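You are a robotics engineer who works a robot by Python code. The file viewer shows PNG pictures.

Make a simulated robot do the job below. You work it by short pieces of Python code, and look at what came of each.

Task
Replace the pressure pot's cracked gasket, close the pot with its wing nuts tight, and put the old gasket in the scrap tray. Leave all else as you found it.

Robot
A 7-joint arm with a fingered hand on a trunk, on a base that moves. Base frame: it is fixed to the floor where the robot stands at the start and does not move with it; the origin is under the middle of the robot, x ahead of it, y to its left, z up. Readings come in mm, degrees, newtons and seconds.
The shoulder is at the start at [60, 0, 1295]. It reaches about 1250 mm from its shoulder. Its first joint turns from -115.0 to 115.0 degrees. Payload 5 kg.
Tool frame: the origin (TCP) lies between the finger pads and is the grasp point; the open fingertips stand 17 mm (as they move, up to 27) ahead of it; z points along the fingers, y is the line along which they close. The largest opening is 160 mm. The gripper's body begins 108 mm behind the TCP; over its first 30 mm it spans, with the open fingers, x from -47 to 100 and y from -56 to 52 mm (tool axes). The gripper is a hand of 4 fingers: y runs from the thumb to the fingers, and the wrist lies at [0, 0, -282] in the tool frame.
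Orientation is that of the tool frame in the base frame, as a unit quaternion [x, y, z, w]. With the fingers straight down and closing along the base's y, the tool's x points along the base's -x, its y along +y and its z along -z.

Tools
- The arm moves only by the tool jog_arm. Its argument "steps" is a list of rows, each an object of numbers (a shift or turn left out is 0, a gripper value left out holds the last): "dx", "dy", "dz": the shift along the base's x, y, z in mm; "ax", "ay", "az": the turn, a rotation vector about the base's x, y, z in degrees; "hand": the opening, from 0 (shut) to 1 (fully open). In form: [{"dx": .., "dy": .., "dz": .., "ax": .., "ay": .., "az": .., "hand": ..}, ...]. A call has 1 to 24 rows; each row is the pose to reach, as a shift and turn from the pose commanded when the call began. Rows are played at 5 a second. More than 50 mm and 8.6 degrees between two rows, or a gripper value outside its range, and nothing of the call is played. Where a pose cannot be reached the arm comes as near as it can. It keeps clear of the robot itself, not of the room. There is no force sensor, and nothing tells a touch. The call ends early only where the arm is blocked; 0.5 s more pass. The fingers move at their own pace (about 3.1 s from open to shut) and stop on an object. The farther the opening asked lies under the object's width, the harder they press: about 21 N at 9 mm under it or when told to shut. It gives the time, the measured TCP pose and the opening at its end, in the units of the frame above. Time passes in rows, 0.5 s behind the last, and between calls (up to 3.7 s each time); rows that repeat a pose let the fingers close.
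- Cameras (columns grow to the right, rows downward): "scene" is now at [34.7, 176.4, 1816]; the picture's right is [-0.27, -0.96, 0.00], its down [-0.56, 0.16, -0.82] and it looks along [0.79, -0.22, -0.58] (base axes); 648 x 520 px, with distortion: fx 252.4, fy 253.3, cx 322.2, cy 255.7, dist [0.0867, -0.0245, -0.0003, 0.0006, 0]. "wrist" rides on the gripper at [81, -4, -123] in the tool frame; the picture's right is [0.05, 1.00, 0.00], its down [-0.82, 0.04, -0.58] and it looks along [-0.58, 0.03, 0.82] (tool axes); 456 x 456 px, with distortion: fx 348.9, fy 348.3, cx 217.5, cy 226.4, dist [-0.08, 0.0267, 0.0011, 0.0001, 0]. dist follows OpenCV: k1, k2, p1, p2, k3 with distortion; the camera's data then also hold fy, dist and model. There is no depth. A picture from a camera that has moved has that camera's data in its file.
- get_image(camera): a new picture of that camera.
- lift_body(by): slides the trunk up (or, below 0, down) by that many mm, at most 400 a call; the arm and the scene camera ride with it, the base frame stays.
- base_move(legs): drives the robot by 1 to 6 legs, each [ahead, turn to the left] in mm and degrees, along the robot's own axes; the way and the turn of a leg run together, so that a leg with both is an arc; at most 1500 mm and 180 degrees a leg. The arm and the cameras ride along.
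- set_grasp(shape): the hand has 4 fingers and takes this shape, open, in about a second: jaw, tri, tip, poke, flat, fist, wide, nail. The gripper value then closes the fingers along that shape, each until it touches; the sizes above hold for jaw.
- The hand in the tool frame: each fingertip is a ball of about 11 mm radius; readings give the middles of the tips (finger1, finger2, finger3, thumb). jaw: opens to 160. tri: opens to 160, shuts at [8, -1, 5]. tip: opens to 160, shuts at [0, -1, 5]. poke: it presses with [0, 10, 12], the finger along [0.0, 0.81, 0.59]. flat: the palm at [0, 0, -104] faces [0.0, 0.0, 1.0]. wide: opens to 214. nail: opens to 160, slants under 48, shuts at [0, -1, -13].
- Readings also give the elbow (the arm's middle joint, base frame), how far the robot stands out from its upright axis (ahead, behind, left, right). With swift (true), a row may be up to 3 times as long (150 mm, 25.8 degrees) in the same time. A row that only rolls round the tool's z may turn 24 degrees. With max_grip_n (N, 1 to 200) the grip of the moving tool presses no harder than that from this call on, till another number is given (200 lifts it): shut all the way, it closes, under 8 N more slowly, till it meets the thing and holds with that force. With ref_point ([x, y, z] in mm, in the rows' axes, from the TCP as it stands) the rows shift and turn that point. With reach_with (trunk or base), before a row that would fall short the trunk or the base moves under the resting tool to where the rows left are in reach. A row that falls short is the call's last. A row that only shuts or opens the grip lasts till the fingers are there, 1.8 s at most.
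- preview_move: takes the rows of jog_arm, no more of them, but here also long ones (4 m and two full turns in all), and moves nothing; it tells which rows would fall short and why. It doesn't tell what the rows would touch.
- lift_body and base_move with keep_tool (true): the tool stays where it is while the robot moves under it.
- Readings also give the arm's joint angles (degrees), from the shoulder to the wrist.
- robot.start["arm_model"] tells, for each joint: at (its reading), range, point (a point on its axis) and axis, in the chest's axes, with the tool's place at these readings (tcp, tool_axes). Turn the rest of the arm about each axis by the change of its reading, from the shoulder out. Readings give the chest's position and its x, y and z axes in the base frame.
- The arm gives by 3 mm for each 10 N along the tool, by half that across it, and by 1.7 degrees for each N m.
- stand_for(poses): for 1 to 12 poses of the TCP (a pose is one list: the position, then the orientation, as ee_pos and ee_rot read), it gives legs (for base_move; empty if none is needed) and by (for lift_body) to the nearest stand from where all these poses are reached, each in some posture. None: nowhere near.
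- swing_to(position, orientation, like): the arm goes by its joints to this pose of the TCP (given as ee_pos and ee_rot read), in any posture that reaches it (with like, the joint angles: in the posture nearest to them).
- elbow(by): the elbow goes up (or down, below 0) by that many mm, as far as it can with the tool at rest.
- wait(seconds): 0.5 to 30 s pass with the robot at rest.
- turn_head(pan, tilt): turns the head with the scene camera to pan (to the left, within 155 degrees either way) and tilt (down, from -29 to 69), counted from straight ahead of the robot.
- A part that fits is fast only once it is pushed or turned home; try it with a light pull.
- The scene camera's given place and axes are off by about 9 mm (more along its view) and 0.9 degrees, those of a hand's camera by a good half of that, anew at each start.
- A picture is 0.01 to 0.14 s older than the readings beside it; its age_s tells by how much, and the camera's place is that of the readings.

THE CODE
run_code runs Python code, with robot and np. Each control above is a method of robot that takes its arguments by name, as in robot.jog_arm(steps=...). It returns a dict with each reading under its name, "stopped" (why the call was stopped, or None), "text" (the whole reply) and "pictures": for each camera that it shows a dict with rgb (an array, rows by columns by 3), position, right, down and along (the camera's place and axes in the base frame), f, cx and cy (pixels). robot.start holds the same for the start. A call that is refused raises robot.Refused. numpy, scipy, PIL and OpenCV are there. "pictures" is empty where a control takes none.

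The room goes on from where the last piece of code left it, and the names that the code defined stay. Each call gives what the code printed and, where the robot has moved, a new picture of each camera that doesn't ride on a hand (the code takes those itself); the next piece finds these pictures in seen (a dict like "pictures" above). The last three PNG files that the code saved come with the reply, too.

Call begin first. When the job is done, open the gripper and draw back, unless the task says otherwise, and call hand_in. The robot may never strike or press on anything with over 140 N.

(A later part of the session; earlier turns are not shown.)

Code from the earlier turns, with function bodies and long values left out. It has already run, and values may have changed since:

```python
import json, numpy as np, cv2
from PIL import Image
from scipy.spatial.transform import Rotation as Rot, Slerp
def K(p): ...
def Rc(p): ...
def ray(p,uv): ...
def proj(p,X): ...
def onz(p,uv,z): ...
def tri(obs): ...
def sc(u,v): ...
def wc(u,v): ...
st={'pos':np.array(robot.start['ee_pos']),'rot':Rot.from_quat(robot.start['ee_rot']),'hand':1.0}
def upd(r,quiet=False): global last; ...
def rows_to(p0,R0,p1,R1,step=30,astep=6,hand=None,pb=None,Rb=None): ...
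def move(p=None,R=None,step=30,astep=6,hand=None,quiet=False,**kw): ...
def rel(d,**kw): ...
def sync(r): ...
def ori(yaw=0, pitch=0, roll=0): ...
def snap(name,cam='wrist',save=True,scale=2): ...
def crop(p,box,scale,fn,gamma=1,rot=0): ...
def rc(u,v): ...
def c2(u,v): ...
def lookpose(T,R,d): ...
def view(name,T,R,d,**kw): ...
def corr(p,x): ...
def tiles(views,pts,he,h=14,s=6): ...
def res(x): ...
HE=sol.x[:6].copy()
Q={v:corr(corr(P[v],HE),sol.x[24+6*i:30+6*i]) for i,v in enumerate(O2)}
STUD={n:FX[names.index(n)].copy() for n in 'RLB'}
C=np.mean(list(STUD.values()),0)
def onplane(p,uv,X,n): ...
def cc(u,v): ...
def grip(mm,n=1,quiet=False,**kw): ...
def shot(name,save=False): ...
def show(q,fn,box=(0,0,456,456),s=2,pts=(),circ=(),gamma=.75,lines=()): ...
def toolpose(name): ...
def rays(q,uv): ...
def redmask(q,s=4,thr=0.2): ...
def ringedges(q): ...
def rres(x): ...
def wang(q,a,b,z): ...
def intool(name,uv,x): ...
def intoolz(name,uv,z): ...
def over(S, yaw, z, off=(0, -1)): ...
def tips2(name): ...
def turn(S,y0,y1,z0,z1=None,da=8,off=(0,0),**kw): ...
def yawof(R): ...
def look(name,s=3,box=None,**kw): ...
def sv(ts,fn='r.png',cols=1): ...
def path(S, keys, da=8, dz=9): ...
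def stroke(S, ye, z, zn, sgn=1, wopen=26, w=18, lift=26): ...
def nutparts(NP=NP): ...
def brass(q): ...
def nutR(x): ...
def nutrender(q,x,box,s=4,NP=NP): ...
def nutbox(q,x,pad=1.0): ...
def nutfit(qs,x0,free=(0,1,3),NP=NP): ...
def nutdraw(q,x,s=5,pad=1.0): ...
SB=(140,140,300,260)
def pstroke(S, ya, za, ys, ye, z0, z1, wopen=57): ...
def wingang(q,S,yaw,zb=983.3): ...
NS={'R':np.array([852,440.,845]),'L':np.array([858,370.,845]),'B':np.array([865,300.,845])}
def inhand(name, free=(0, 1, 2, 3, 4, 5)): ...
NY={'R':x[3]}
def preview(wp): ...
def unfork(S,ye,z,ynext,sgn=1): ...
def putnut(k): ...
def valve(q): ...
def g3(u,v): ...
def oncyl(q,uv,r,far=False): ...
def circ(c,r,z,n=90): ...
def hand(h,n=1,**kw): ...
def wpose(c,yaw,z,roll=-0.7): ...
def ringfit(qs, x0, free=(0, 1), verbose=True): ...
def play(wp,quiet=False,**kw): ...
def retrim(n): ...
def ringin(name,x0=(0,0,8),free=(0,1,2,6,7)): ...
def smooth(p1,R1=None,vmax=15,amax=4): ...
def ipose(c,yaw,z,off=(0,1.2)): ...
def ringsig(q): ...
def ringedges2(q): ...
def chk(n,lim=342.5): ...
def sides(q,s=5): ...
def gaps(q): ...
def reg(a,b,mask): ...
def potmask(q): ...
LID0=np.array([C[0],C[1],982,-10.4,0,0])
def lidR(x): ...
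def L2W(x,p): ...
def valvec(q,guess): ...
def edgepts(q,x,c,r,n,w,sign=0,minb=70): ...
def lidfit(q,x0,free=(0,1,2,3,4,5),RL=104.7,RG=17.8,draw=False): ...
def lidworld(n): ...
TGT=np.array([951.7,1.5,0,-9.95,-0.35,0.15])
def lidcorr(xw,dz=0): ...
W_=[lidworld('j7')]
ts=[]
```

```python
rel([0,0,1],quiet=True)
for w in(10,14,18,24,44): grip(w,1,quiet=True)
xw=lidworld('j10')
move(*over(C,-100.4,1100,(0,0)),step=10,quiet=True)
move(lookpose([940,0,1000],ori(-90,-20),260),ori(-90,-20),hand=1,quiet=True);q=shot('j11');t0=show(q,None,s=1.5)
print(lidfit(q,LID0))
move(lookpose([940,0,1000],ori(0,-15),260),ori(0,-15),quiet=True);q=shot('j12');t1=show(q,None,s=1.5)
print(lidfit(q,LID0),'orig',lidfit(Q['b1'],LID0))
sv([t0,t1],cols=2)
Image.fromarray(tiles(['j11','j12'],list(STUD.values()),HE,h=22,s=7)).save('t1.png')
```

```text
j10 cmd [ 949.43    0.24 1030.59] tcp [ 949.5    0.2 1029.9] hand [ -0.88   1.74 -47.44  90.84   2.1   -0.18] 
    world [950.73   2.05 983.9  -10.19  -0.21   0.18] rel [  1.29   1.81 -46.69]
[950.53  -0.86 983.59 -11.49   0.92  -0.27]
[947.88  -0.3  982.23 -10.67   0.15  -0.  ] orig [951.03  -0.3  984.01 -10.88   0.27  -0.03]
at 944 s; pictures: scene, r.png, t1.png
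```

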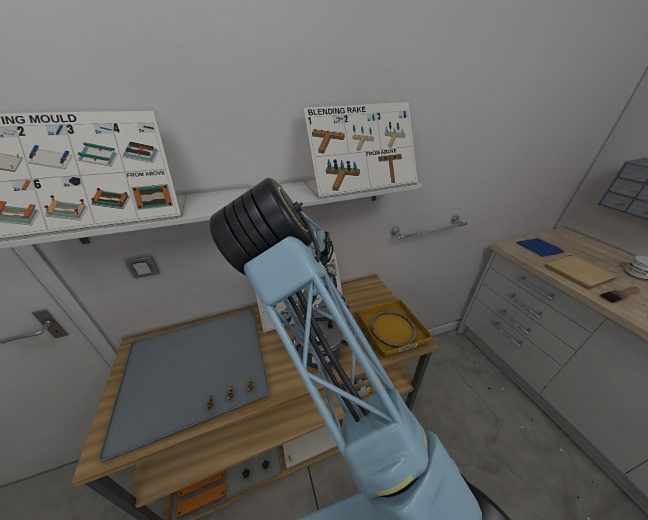

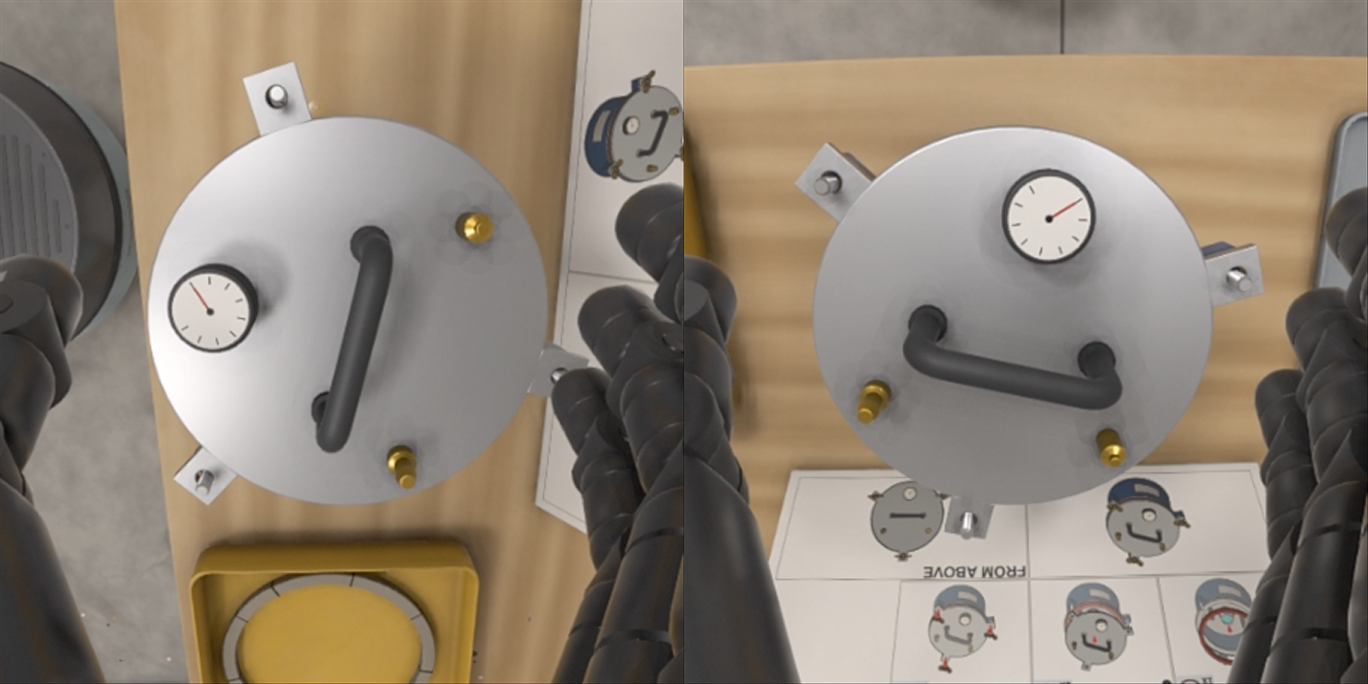

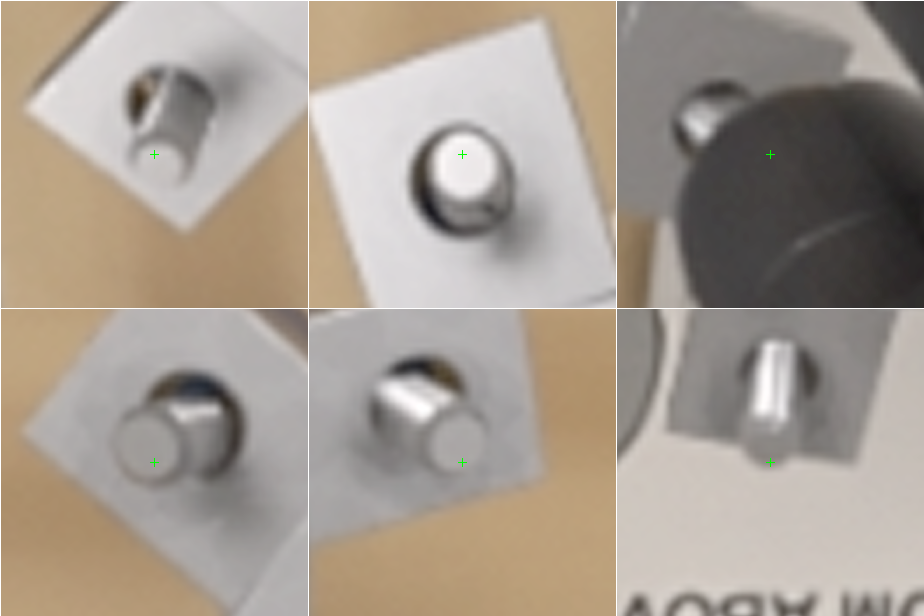

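```python
def getnut(k):
    move([NS[k][0],NS[k][1],1060],ori(-60),step=25,hand=60/160,quiet=True)
    move(*over(NS[k],NY[k],895,(0,0)),step=20,quiet=True)
    q=shot('p6');x=nutfit([q],[*NS[k],NY[k]],free=(0,1,3));print('nut',x)
    move(*over(x,x[3],866.5,(0,0)),step=6,quiet=True)
    q=shot('p7');xi=nutfit([inhand('p7')],[0,0,-21.5,0],free=(0,1,3));print('before pinch',xi,q['tcp']);t0=show(q,None,box=SB,s=4)
    Rz=Rot.from_euler('z',x[3],degrees=True)
    move(st['pos']+Rz.apply([xi[0]-XREF[0],xi[1]-XREF[1],0]),Rot.from_euler('z',xi[3]-XREF[3],degrees=True)*st['rot'],step=1,quiet=True)
    q=shot('p7');xi=nutfit([inhand('p7')],[0,0,-21.5,0],free=(0,1,3));print('adjusted',xi,q['tcp'])
    grip(52,1,quiet=True);grip(47,1,quiet=True);grip(38,4)
    t1=look('p8',box=SB,s=4)
    play(smooth(st['pos']+[0,0,25],vmax=5),quiet=True)
    t2=look('p9',box=SB,s=4);xi=nutfit([inhand('p9')],[0,0,-21.5,0],free=(0,1,3,4,5));print('in hand',xi)
    return [t0,t1,t2,cv2.resize(nutdraw(inhand('p9'),xi),(640,480))]
for v in('r2','r3','r16','r22','l11','k11','k14'): print(v,nutfit([inhand(v)],[0,0,-21.5,0],free=(0,1,3)))
XREF=np.array([0.,0.6,-21.5,0])
move([880,100,1100],ori(-30),step=25,quiet=True)
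sv(getnut('B'),cols=2)
```

```text
r2 [  0.96   0.86 -21.5    0.33   0.     0.  ]
r3 [  0.74   1.44 -21.5    0.42   0.     0.  ]
r16 [  0.63   0.84 -21.5   -0.55   0.     0.  ]
r22 [  1.45   0.54 -21.5   -0.82   0.     0.  ]
l11 [  1.76   0.9  -21.5   -0.14   0.     0.  ]
k11 [  1.39   0.79 -21.5   -0.77   0.     0.  ]
k14 [  1.16   1.47 -21.5   -1.83   0.     0.  ]
nut [ 868.3   300.84  845.   -100.75    0.      0.  ]
before pinch [  1.2   -1.03 -21.5    0.19   0.     0.  ] [868.2 301.  866.2]
adjusted [  0.24   0.55 -21.5   -0.39   0.     0.  ] [867.6 302.  867. ]
ask 38 w 38.8 [[29.6, 26.6, 6.6], [-0.3, 34.6, 7.4], [-29.8, 27.8, 6.4], [-0.1, -31.4, 4.4]] [867.8, 302.0, 867.4] None
p8 yaw -100.6 tcp [867.7 302.  867.4] w 40.2 [[29.3, 28.0, 6.2], [-0.2, 34.3, 6.7], [-29.6, 28.4, 4.7], [-0.8, -32.6, 3.8]]
p9 yaw -100.6 tcp [867.5 300.6 893. ] w 40.2 [[29.5, 26.6, 6.2], [-0.8, 34.7, 6.6], [-29.7, 28.2, 5.7], [-0.8, -32.6, 3.8]]
in hand [  1.4    0.51 -21.5   -4.04  -7.6   -7.19]
at 959 s; pictures: scene, r.png
```

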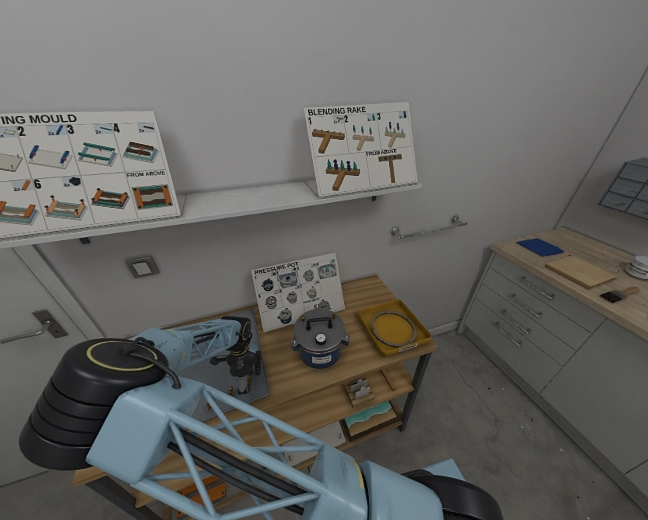

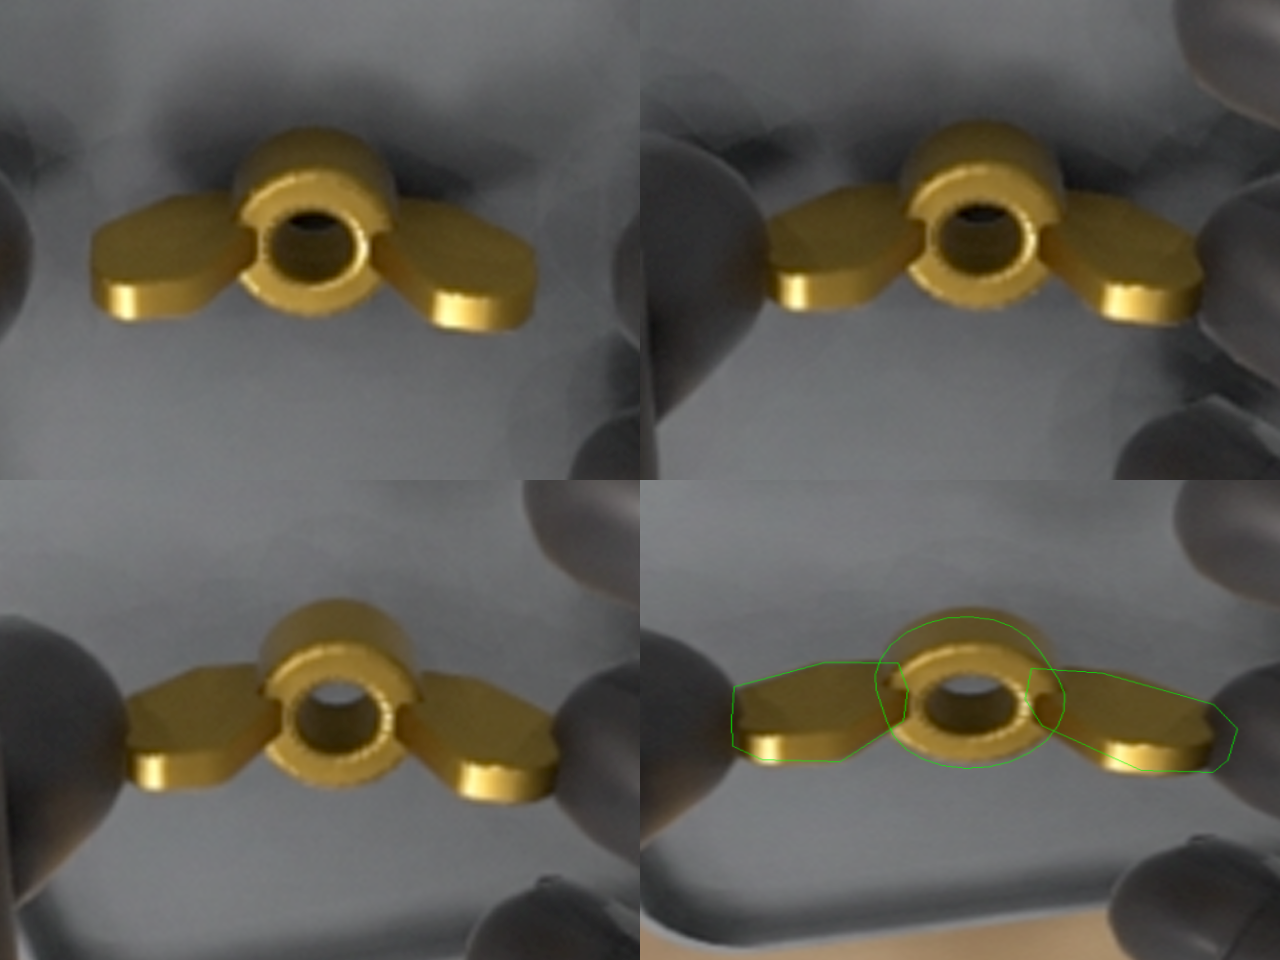

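```python
S=STUD['B']
play(smooth([880,300,1050],ori(-60),vmax=25,amax=6),quiet=True)
play(smooth([1050,170,1055],ori(30),vmax=25,amax=6),quiet=True)
play(smooth(*over(S,52,1042,(0,0)),vmax=20,amax=6),quiet=True)
q=shot('w1');xi=nutfit([inhand('w1')],[0,0,-22.4,0],free=(0,1,3));print(xi,q['tcp'],toolpose('w1')[0])
sv([show(q,None,box=(160,100,290,240),s=7,pts=[S])])
```

```text
[  0.19   1.56 -22.4    0.08   0.     0.  ] [1069.6  -21.8 1042.5] [1071.12  -22.3  1042.04]
at 971 s; pictures: scene, r.png
```

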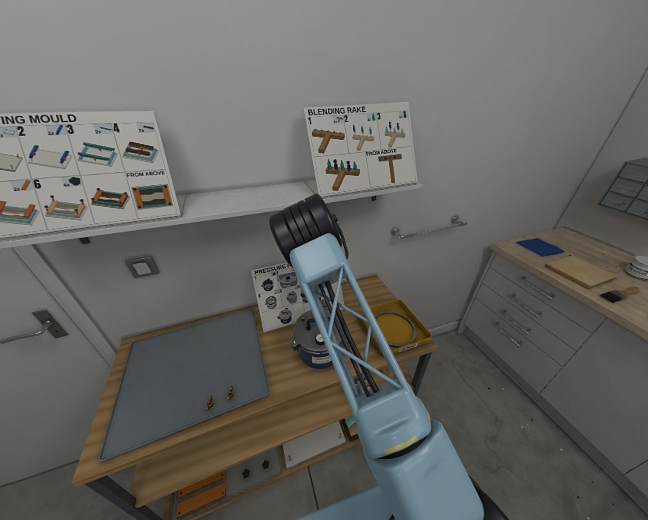

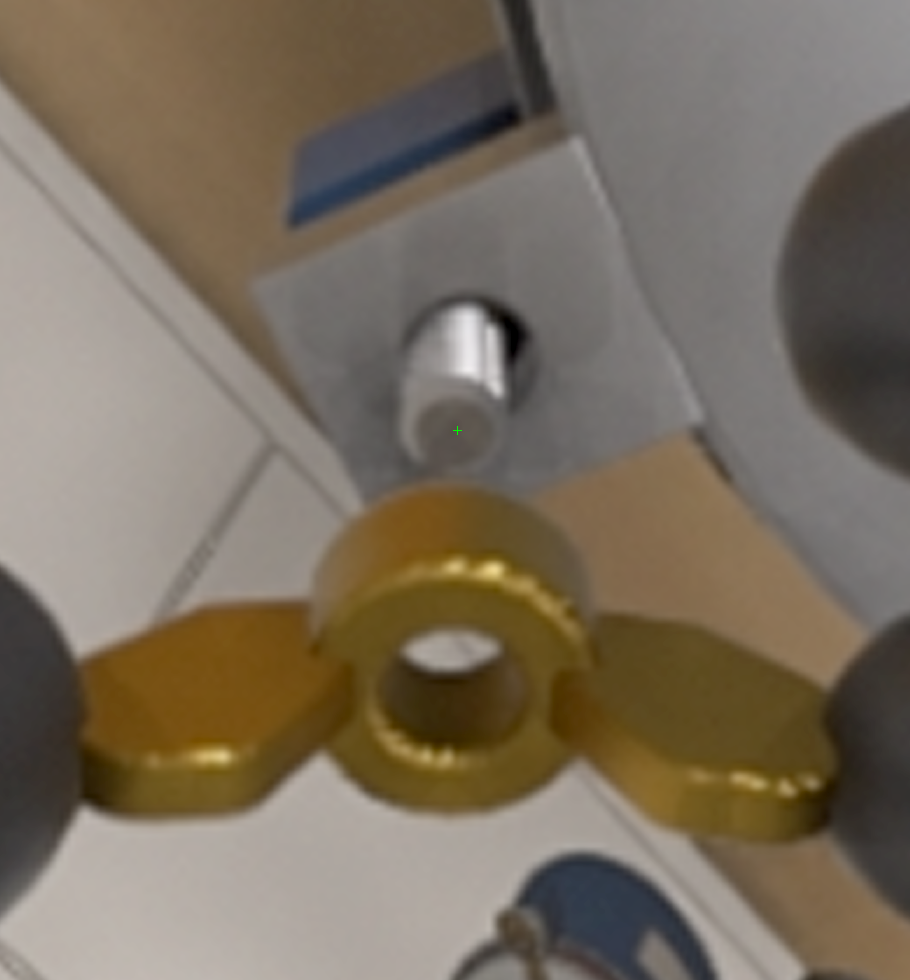

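```python
def c7(u,v): return (160+u/7,100+v/7)
s_t=intoolz('w1',c7(452,432),48.2);n_t=intoolz('w1',c7(452,697),10.7);n_b=intoolz('w1',c7(452,483),22.0)-[8.8,0,0];print(s_t,n_t,n_b)
def align(name,S,s_t,n_t,yaw):
    # where the stud's axis lies in commanded coordinates, and the nut's axis in the tool
    Sx=st['pos']+st['rot'].apply([s_t[0],s_t[1],0]);print('stud (commanded frame)',Sx[:2],'vs',S[:2]);return Sx,(n_t[0],n_t[1])
SX,OFF=align('w1',S,s_t,(n_t+n_b)/2,52)
move(*over(SX,52,1020,OFF),step=4,quiet=True);t0=look('w2',box=SB,s=4)
move(*over(SX,52,1014,OFF),step=1,quiet=True);t1=look('w3',box=SB,s=4)
move(*over(SX,52,1010,OFF),step=1,quiet=True);t2=look('w4',box=SB,s=4)
sv([t0,t1,t2],cols=2)
```

```text
[ 0.81  1.96 48.2 ] [ 0.24  1.53 10.7 ] [ 0.55  1.15 22.  ]
stud (commanded frame) [1066.68  -21.02] vs [1068.72  -21.58]
w2 yaw 51.7 tcp [1069.7  -21.  1021. ] w 40.2 [[29.5, 26.6, 6.2], [-0.8, 34.7, 6.6], [-29.7, 28.2, 5.7], [-0.8, -32.6, 3.8]]
w3 yaw 51.7 tcp [1069.   -21.6 1014.1] w 40.2 [[29.5, 26.6, 6.2], [-0.8, 34.7, 6.6], [-29.7, 28.2, 5.7], [-0.8, -32.6, 3.8]]
w4 yaw 51.7 tcp [1067.8  -21.8 1010.3] w 40.1 [[29.5, 26.6, 6.2], [-0.8, 34.7, 6.6], [-29.7, 28.2, 5.7], [-0.8, -32.6, 3.8]]
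at 977 s; pictures: scene, r.png
```

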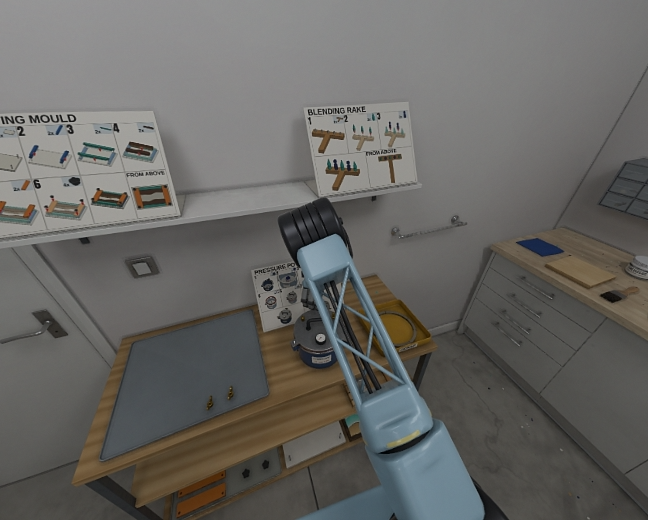

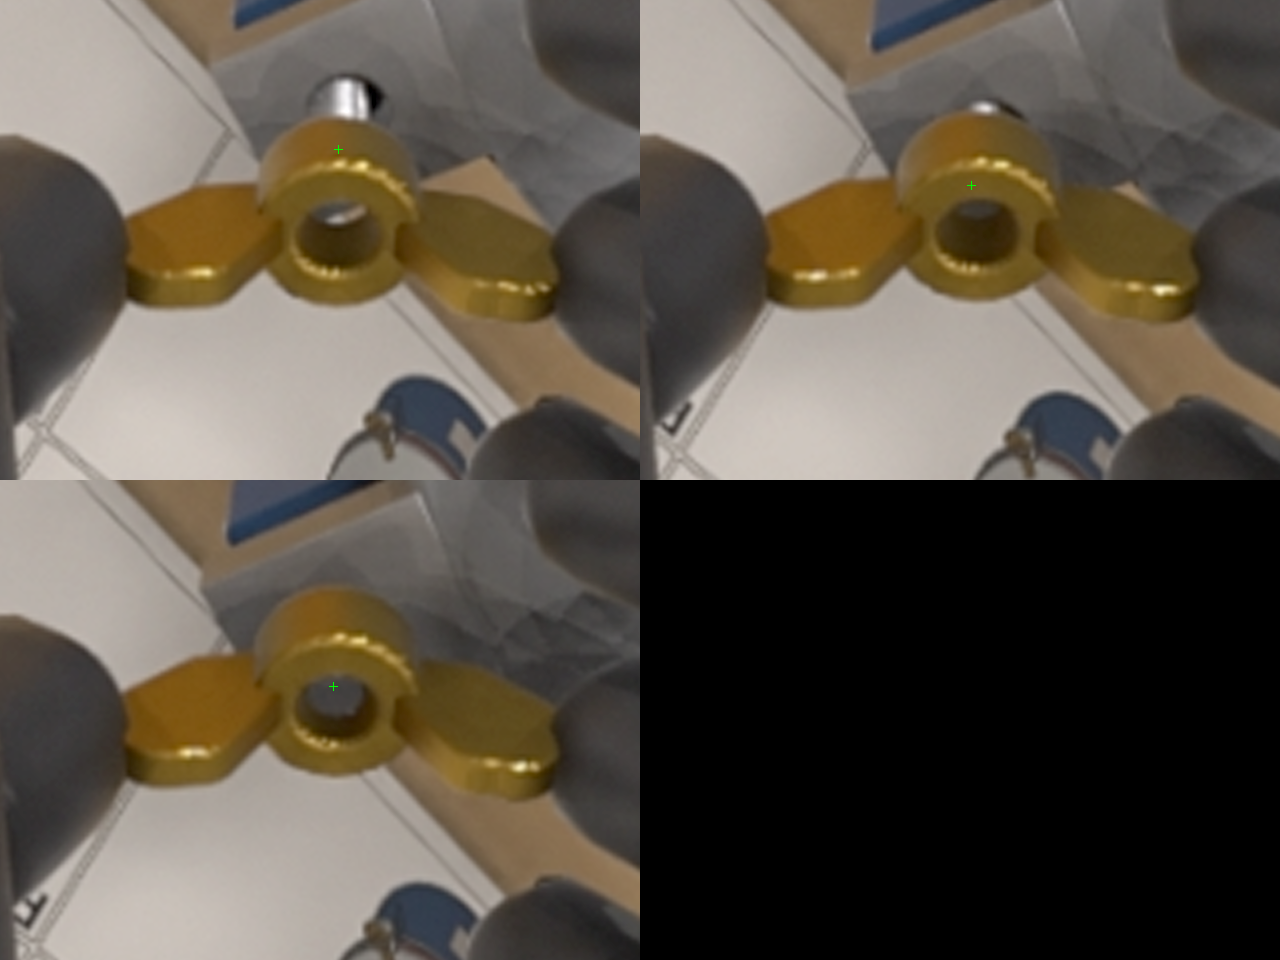

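```python
SX=SX+ori(52).apply([1.0,0,0])
move(*over(SX,52,1007.5,OFF),step=1,quiet=True);t0=look('w5',box=SB,s=4)
move(*over(SX,52,1006,OFF),step=1,quiet=True);t1=look('w6',box=SB,s=4)
print(SX)
SM=(SX+S)/2
turn(SM,52,7,1006,1005.8,da=4,off=OFF,quiet=True);t2=look('w7',box=SB,s=4)
turn(SM,7,-60,1005.8,1005.6,da=5,off=OFF,quiet=True);t3=look('w8',box=SB,s=4)
sv([t0,t1,t2,t3],cols=2)
```

```text
w5 yaw 51.7 tcp [1069.2  -22.2 1010.2] w 40.2 [[29.5, 26.6, 6.2], [-0.8, 34.7, 6.6], [-29.7, 28.2, 5.7], [-0.8, -32.6, 3.8]]
w6 yaw 51.7 tcp [1068.3  -22.1 1008.9] w 40.1 [[29.5, 26.6, 6.2], [-0.8, 34.7, 6.6], [-29.7, 28.2, 5.7], [-0.8, -32.6, 3.8]]
[1066.06  -21.8  1042.  ]
w7 yaw 6.9 tcp [1067.1  -23.4 1007.4] w 40.0 [[29.5, 26.6, 6.2], [-0.8, 34.7, 6.6], [-29.7, 28.2, 5.7], [-0.8, -32.6, 3.8]]
w8 yaw -59.9 tcp [1066.2  -22.1 1007.6] w 40.1 [[29.5, 26.6, 6.2], [0.4, 33.3, 5.9], [-29.7, 28.2, 5.7], [-0.8, -32.6, 3.8]]
at 986 s; pictures: scene, r.png
```

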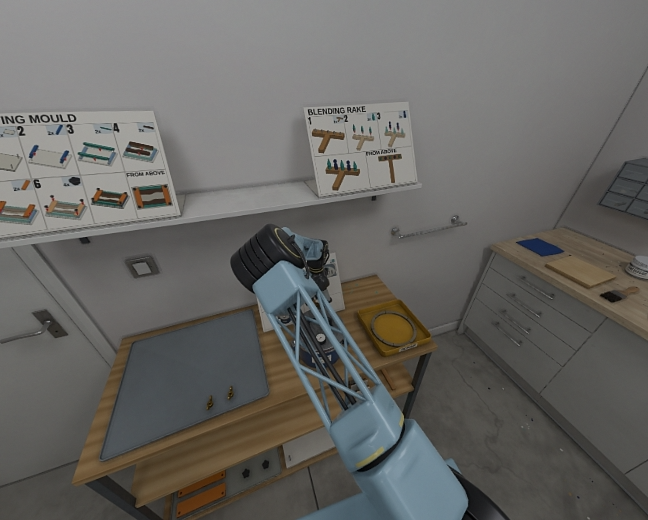

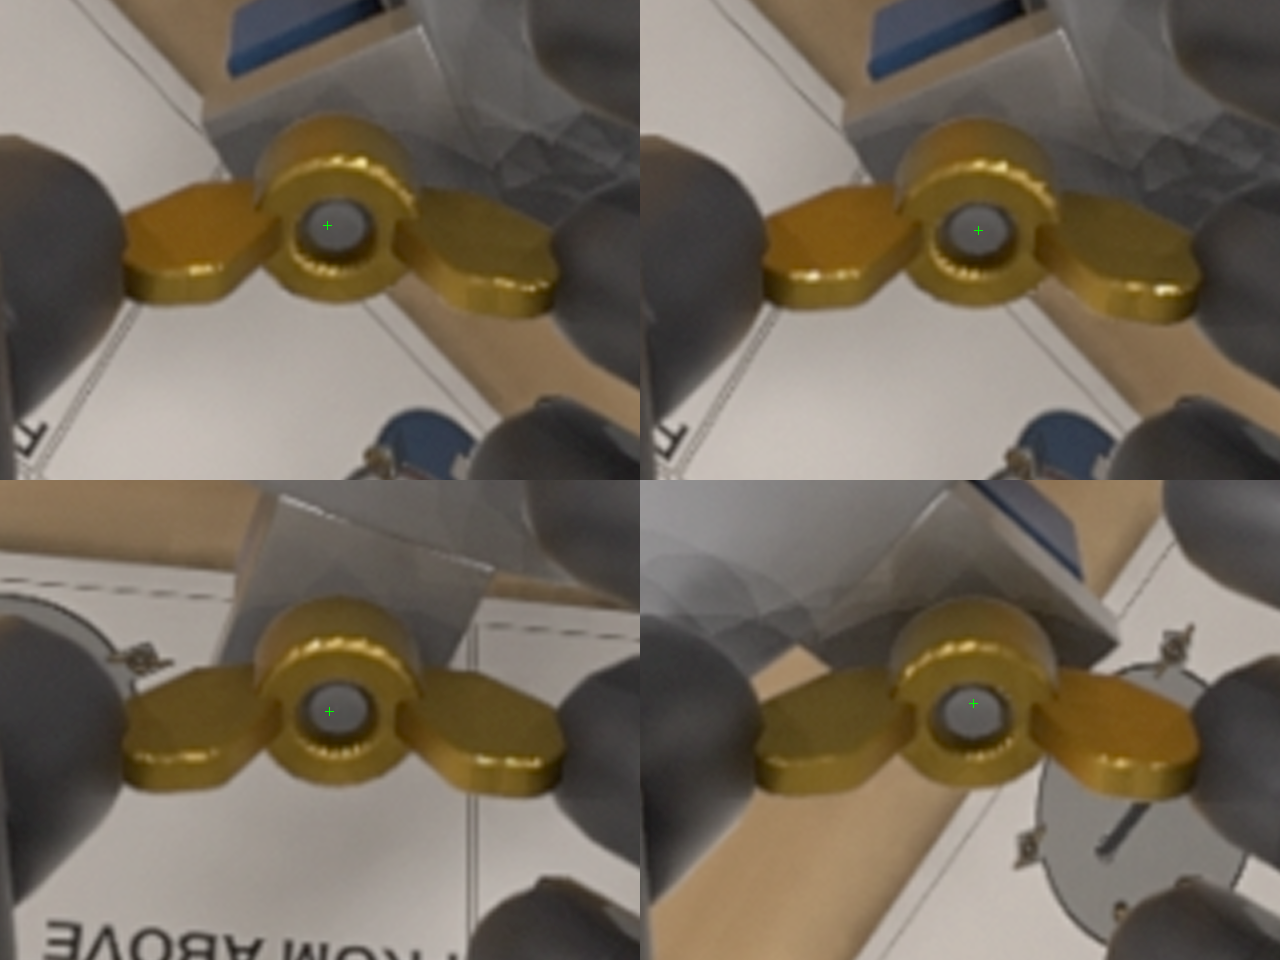

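```python
turn(SM,-60,-110,1005.6,1006,da=5,off=OFF,quiet=True);t0=look('w9',box=SB,s=4)
move(*over(SM,-110,1011,OFF),step=1,quiet=True);t1=look('w10',box=SB,s=4)
grip(46,1,quiet=True);grip(57,2,quiet=True)
move(*over(SM,-110,1036,(0,0)),step=6,quiet=True)
q=shot('w11');x=wingang(q,S,-102,984.5);print(x)
sv([t0,t1,cv2.resize(nutdraw(q,x),(640,480))],cols=2)
```

```text
w9 yaw -110.1 tcp [1067.4  -20.3 1007.9] w 40.0 [[29.5, 26.6, 6.2], [-0.5, 32.7, 6.7], [-29.7, 28.2, 5.7], [-0.8, -32.6, 3.8]]
w10 yaw -110.2 tcp [1066.3  -21.6 1011.1] w 39.6 [[29.5, 26.6, 6.2], [-0.5, 32.7, 6.7], [-29.7, 28.2, 5.7], [-0.8, -32.6, 3.8]]
[1067.44  -22.    984.5  -107.69    0.      0.  ]
at 994 s; pictures: scene, r.png
```

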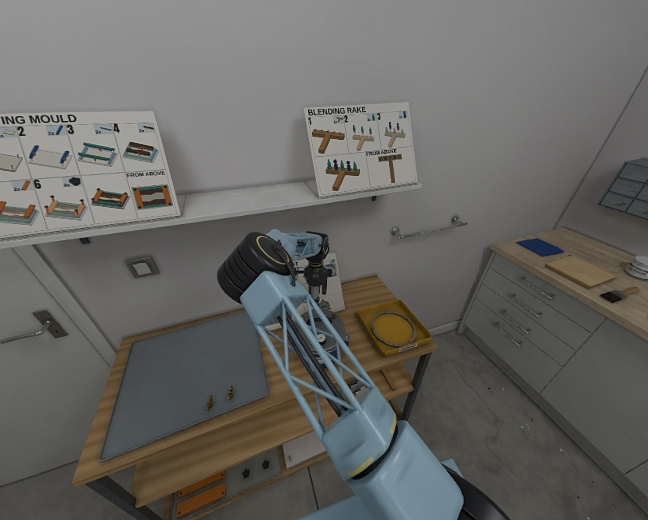

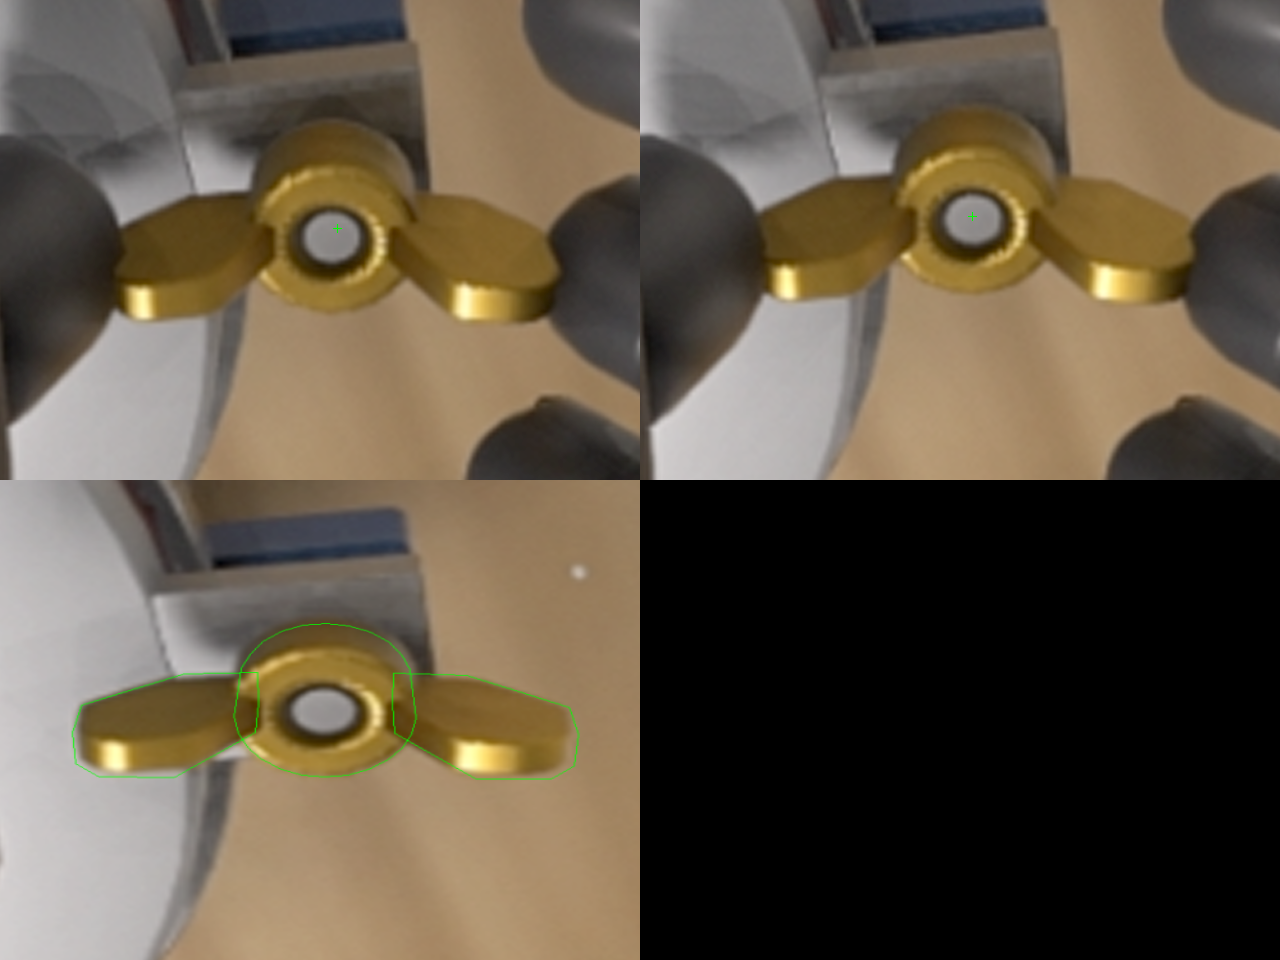

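```python
WA={'B':x[3]};TURNED={'B':52-x[3]};SC={'B':SM.copy()}
move(*over(SM,-110,1055,(0,0)),step=10,quiet=True)
move([1050,170,1055],ori(-80),step=25,quiet=True)
XREF=np.array([0.9,0.6,-21.5,0])
def getnut(k,zg=865.3):
    move([NS[k][0],NS[k][1],1060],ori(-70),step=25,hand=60/160,quiet=True)
    move(*over(NS[k],NY[k],895,(0,0)),step=20,quiet=True)
    q=shot('p6');x=nutfit([q],[*NS[k],NY[k]],free=(0,1,3));print('nut',x)
    move(*over(x,x[3],zg,(0,0)),step=6,quiet=True)
    q=shot('p7');xi=nutfit([inhand('p7')],[0,0,-21,0],free=(0,1,3));print('before pinch',xi,q['tcp'])
    Rz=Rot.from_euler('z',x[3],degrees=True)
    move(st['pos']+Rz.apply([xi[0]-XREF[0],xi[1]-XREF[1],0]),Rot.from_euler('z',xi[3]-XREF[3],degrees=True)*st['rot'],step=1,quiet=True)
    q=shot('p7');xi=nutfit([inhand('p7')],[0,0,-21,0],free=(0,1,3));print('adjusted',xi,q['tcp']);t0=show(q,None,box=SB,s=4)
    grip(52,1,quiet=True);grip(47,1,quiet=True);grip(38,4)
    t1=look('p8',box=SB,s=4)
    play(smooth(st['pos']+[0,0,25],vmax=5),quiet=True)
    t2=look('p9',box=SB,s=4)
    return [t0,t1,t2]
sv(getnut('L'),cols=2)
S=STUD['L']
play(smooth([870,350,1050],ori(-30),vmax=25,amax=6),quiet=True)
play(smooth(*over(S,60,1050,(0,0)),vmax=20,amax=6),quiet=True)
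move(*over(S,60,1042,(0,0)),step=3,quiet=True)
q=shot('w1');print(q['tcp'],toolpose('w1')[0])
show(q,'r2.png',box=(160,100,290,240),s=7,pts=[S]);
```

```text
nut [ 859.31  371.29  845.   -100.33    0.      0.  ]
before pinch [  1.47  -1.75 -21.     0.17   0.     0.  ] [860.7 372.  865.1]
adjusted [  0.1    0.63 -21.    -0.4    0.     0.  ] [857.2 371.  864.4]
ask 38 w 39.0 [[30.4, 28.6, 6.1], [-0.3, 34.8, 6.9], [-29.6, 28.6, 6.4], [0.2, -31.7, 4.2]] [857.4, 371.0, 864.8] None
p8 yaw -100.2 tcp [857.2 371.  864.5] w 40.9 [[29.7, 27.9, 5.3], [-0.2, 34.3, 6.7], [-29.6, 28.6, 6.4], [0.4, -32.9, 4.8]]
p9 yaw -100.2 tcp [857.5 371.9 890.3] w 39.4 [[29.6, 27.2, 5.9], [-0.2, 34.3, 6.7], [-29.3, 28.4, 5.9], [-0.1, -32.2, 3.5]]
[ 911.9  112.5 1041.9] [ 912.68  111.79 1042.26]
at 1024 s; pictures: scene, r.png, r2.png
```

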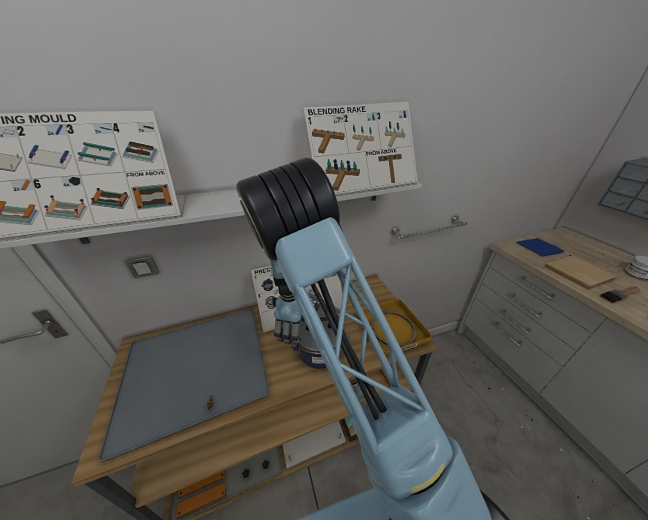

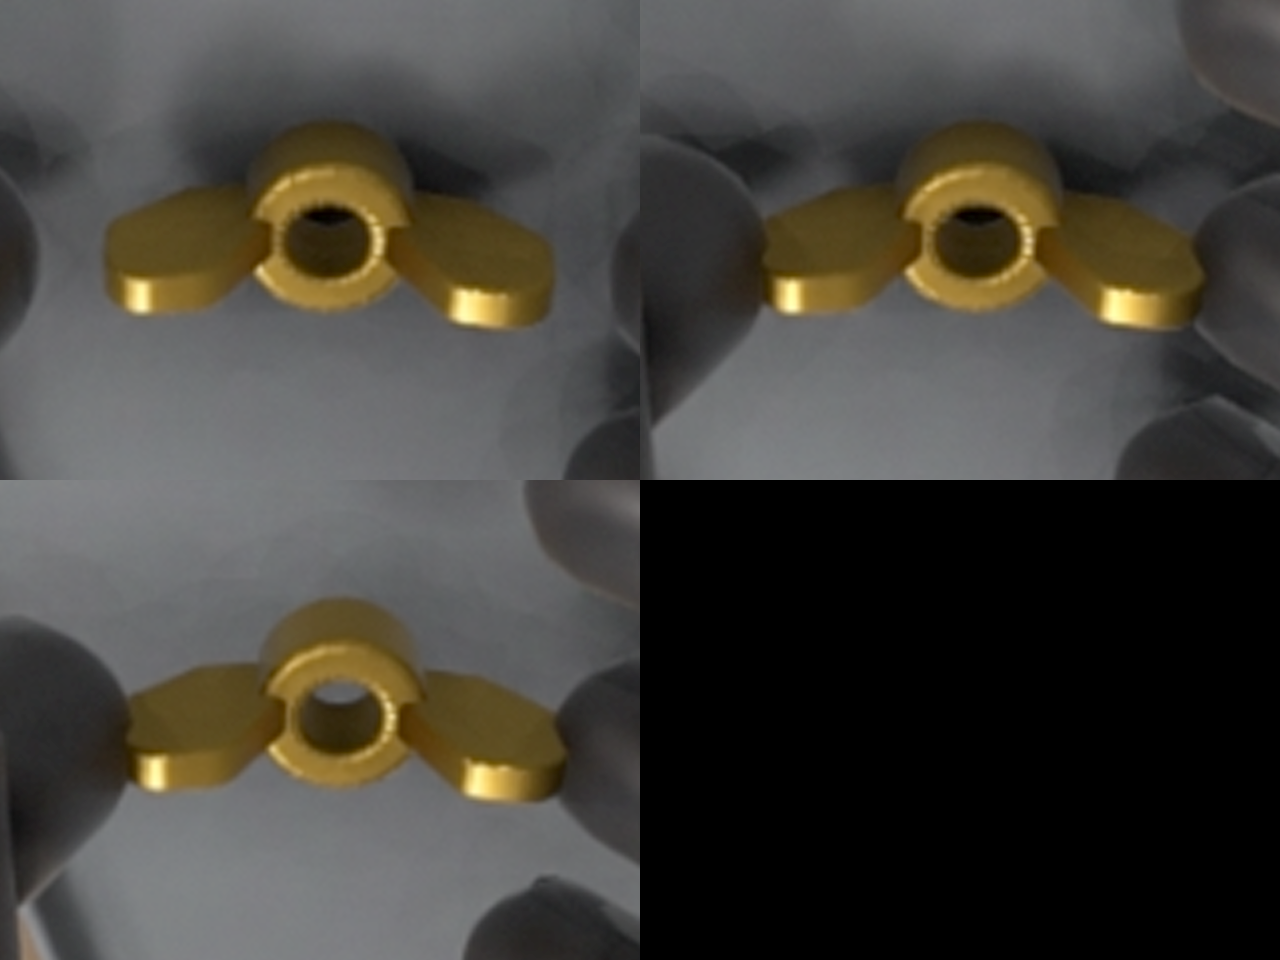

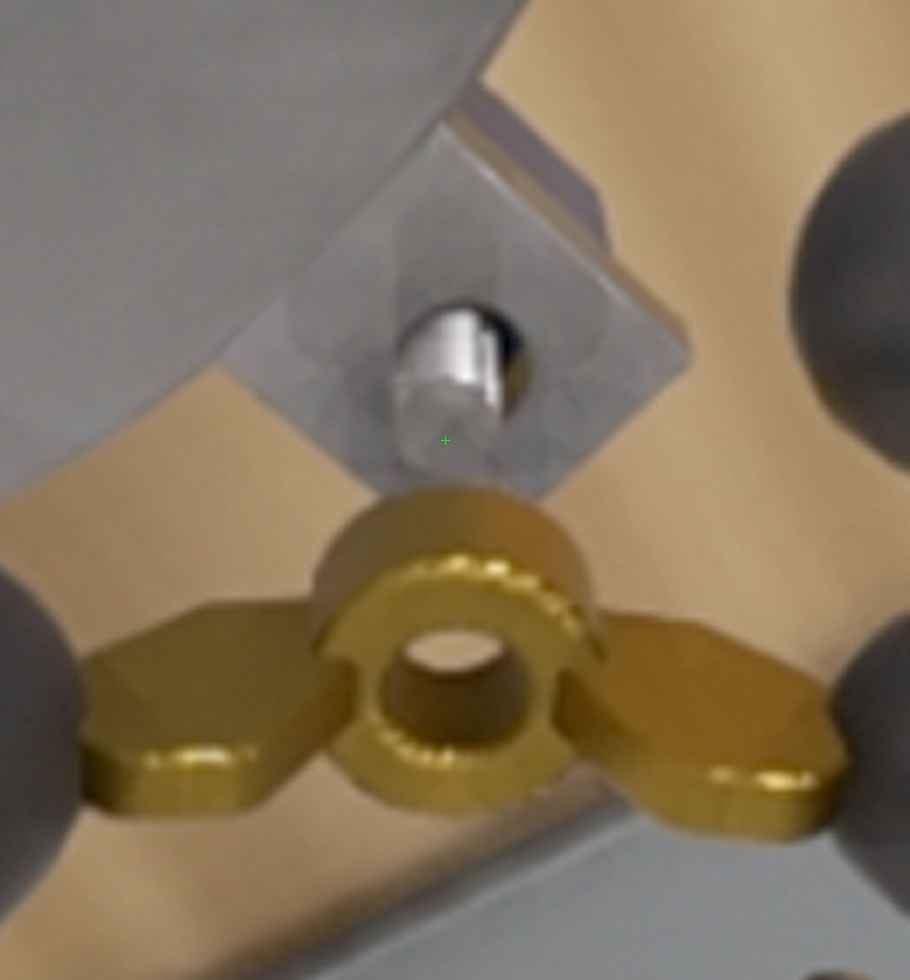

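```python
NZ=20.6
s_t=intoolz('w1',c7(445,436),48.1);n_t=intoolz('w1',c7(455,697),NZ-11.7);print(s_t,n_t)
SX,OFF=align('w1',S,s_t+[.8,0,0],n_t,60)
move(*over(SX,60,994+NZ+3,OFF),step=4,quiet=True);t0=look('w2',box=SB,s=4)
move(*over(SX,60,994+NZ-3,OFF),step=1,quiet=True);t1=look('w3',box=SB,s=4)
move(*over(SX,60,994+NZ-7,OFF),step=1,quiet=True);t2=look('w4',box=SB,s=4)
sv([t0,t1,t2],cols=2)
```

```text
[ 0.51  1.45 48.1 ] [1.33 1.63 8.9 ]
stud (commanded frame) [909.3 112. ] vs [911.21 112.4 ]
w2 yaw 60.2 tcp [ 912.7  112.5 1018.2] w 40.0 [[30.3, 27.8, 6.0], [-0.2, 34.3, 6.7], [-29.6, 28.8, 6.0], [-0.1, -32.2, 3.5]]
w3 yaw 60.2 tcp [ 911.   112.1 1012. ] w 39.4 [[30.3, 27.8, 6.0], [-0.2, 34.3, 6.7], [-29.8, 27.7, 6.1], [-0.1, -32.2, 3.5]]
w4 yaw 60.2 tcp [ 912.1  111.9 1008.9] w 40.4 [[29.2, 27.5, 6.0], [-0.2, 34.3, 6.7], [-29.6, 28.7, 7.2], [0.0, -32.8, 3.3]]
at 1030 s; pictures: scene, r.png
```

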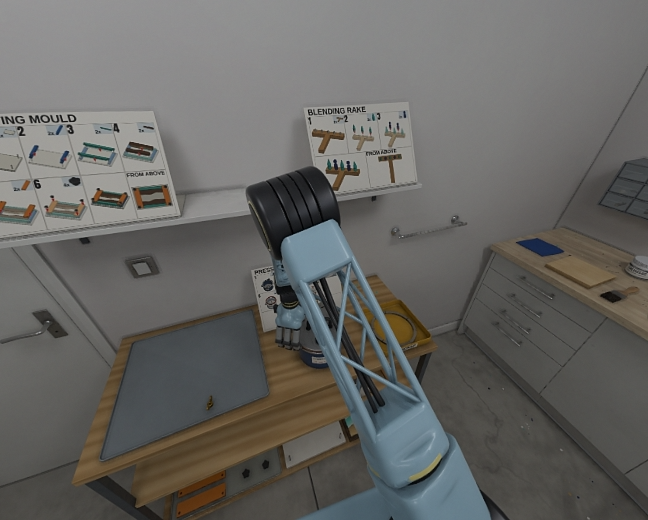

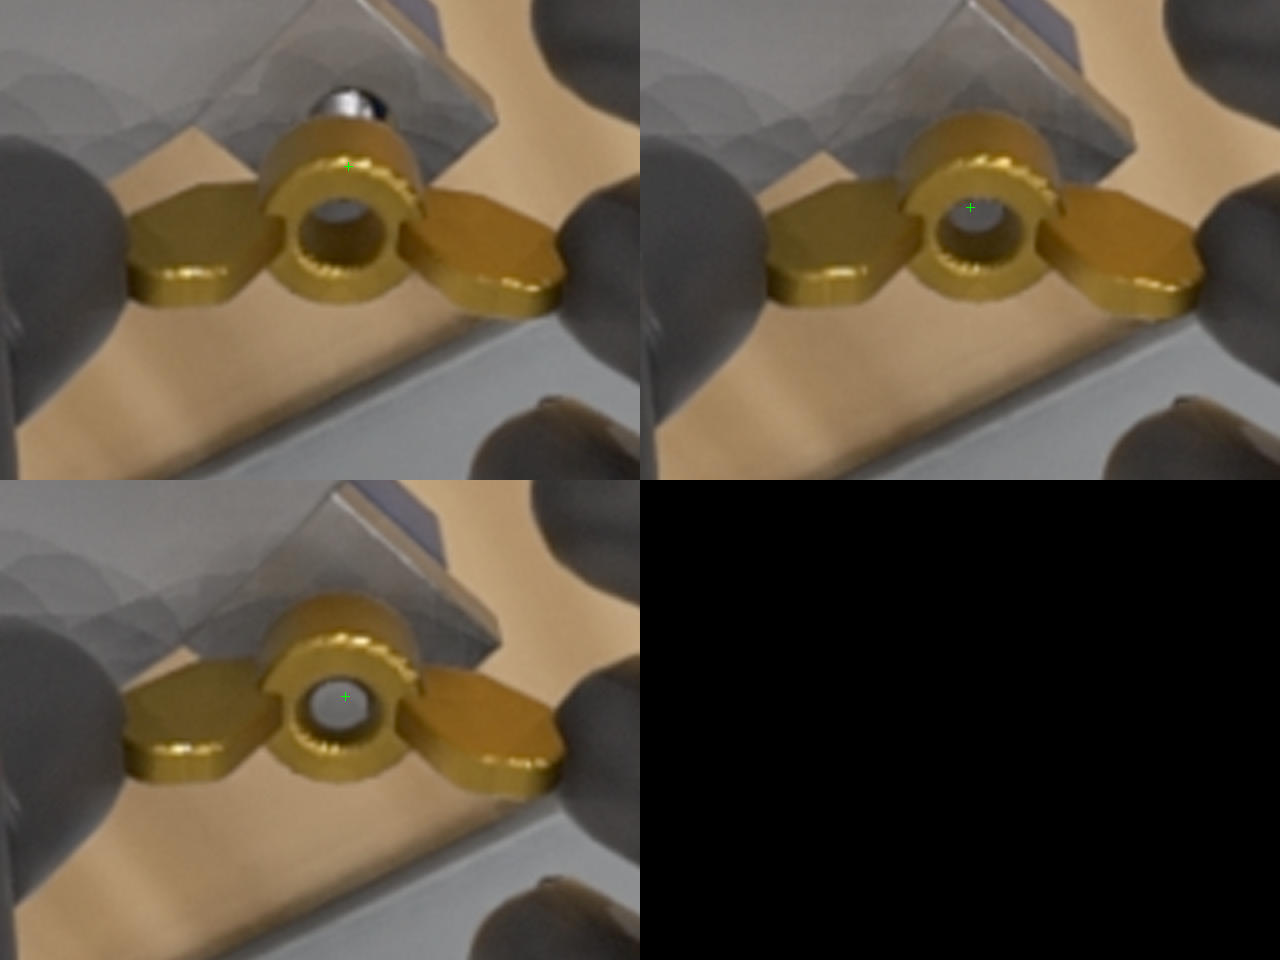

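```python
SM=(SX+S)/2
move(*over(SX,60,1005,OFF),step=1,quiet=True)
turn(SM,60,-80,1005,1004.8,da=5,off=OFF,quiet=True);t0=look('w9',box=SB,s=4)
move(*over(SM,-80,1010,OFF),step=1,quiet=True);t1=look('w10',box=SB,s=4)
grip(46,1,quiet=True);grip(55,2,quiet=True)
move(*over(SM,-80,1036,(0,0)),step=6,quiet=True)
q=shot('w11');x=wingang(q,S,-78,984.5);print(x)
WA['L']=x[3];TURNED['L']=60-x[3];SC['L']=SM.copy()
sv([t0,t1,cv2.resize(nutdraw(q,x),(640,480))],cols=2)
```

```text
w9 yaw -80.0 tcp [ 909.2  112.4 1005.7] w 37.4 [[30.0, 29.5, 6.5], [-0.1, 28.9, 5.5], [-29.6, 28.7, 7.2], [0.3, -32.2, 4.7]]
w10 yaw -80.0 tcp [ 910.4  111.8 1010.1] w 37.4 [[30.0, 29.5, 6.5], [-0.1, 28.9, 5.5], [-29.6, 28.7, 7.2], [0.3, -32.2, 4.7]]
[911.64 111.92 984.5  -78.18   0.     0.  ]
at 1043 s; pictures: scene, r.png
```

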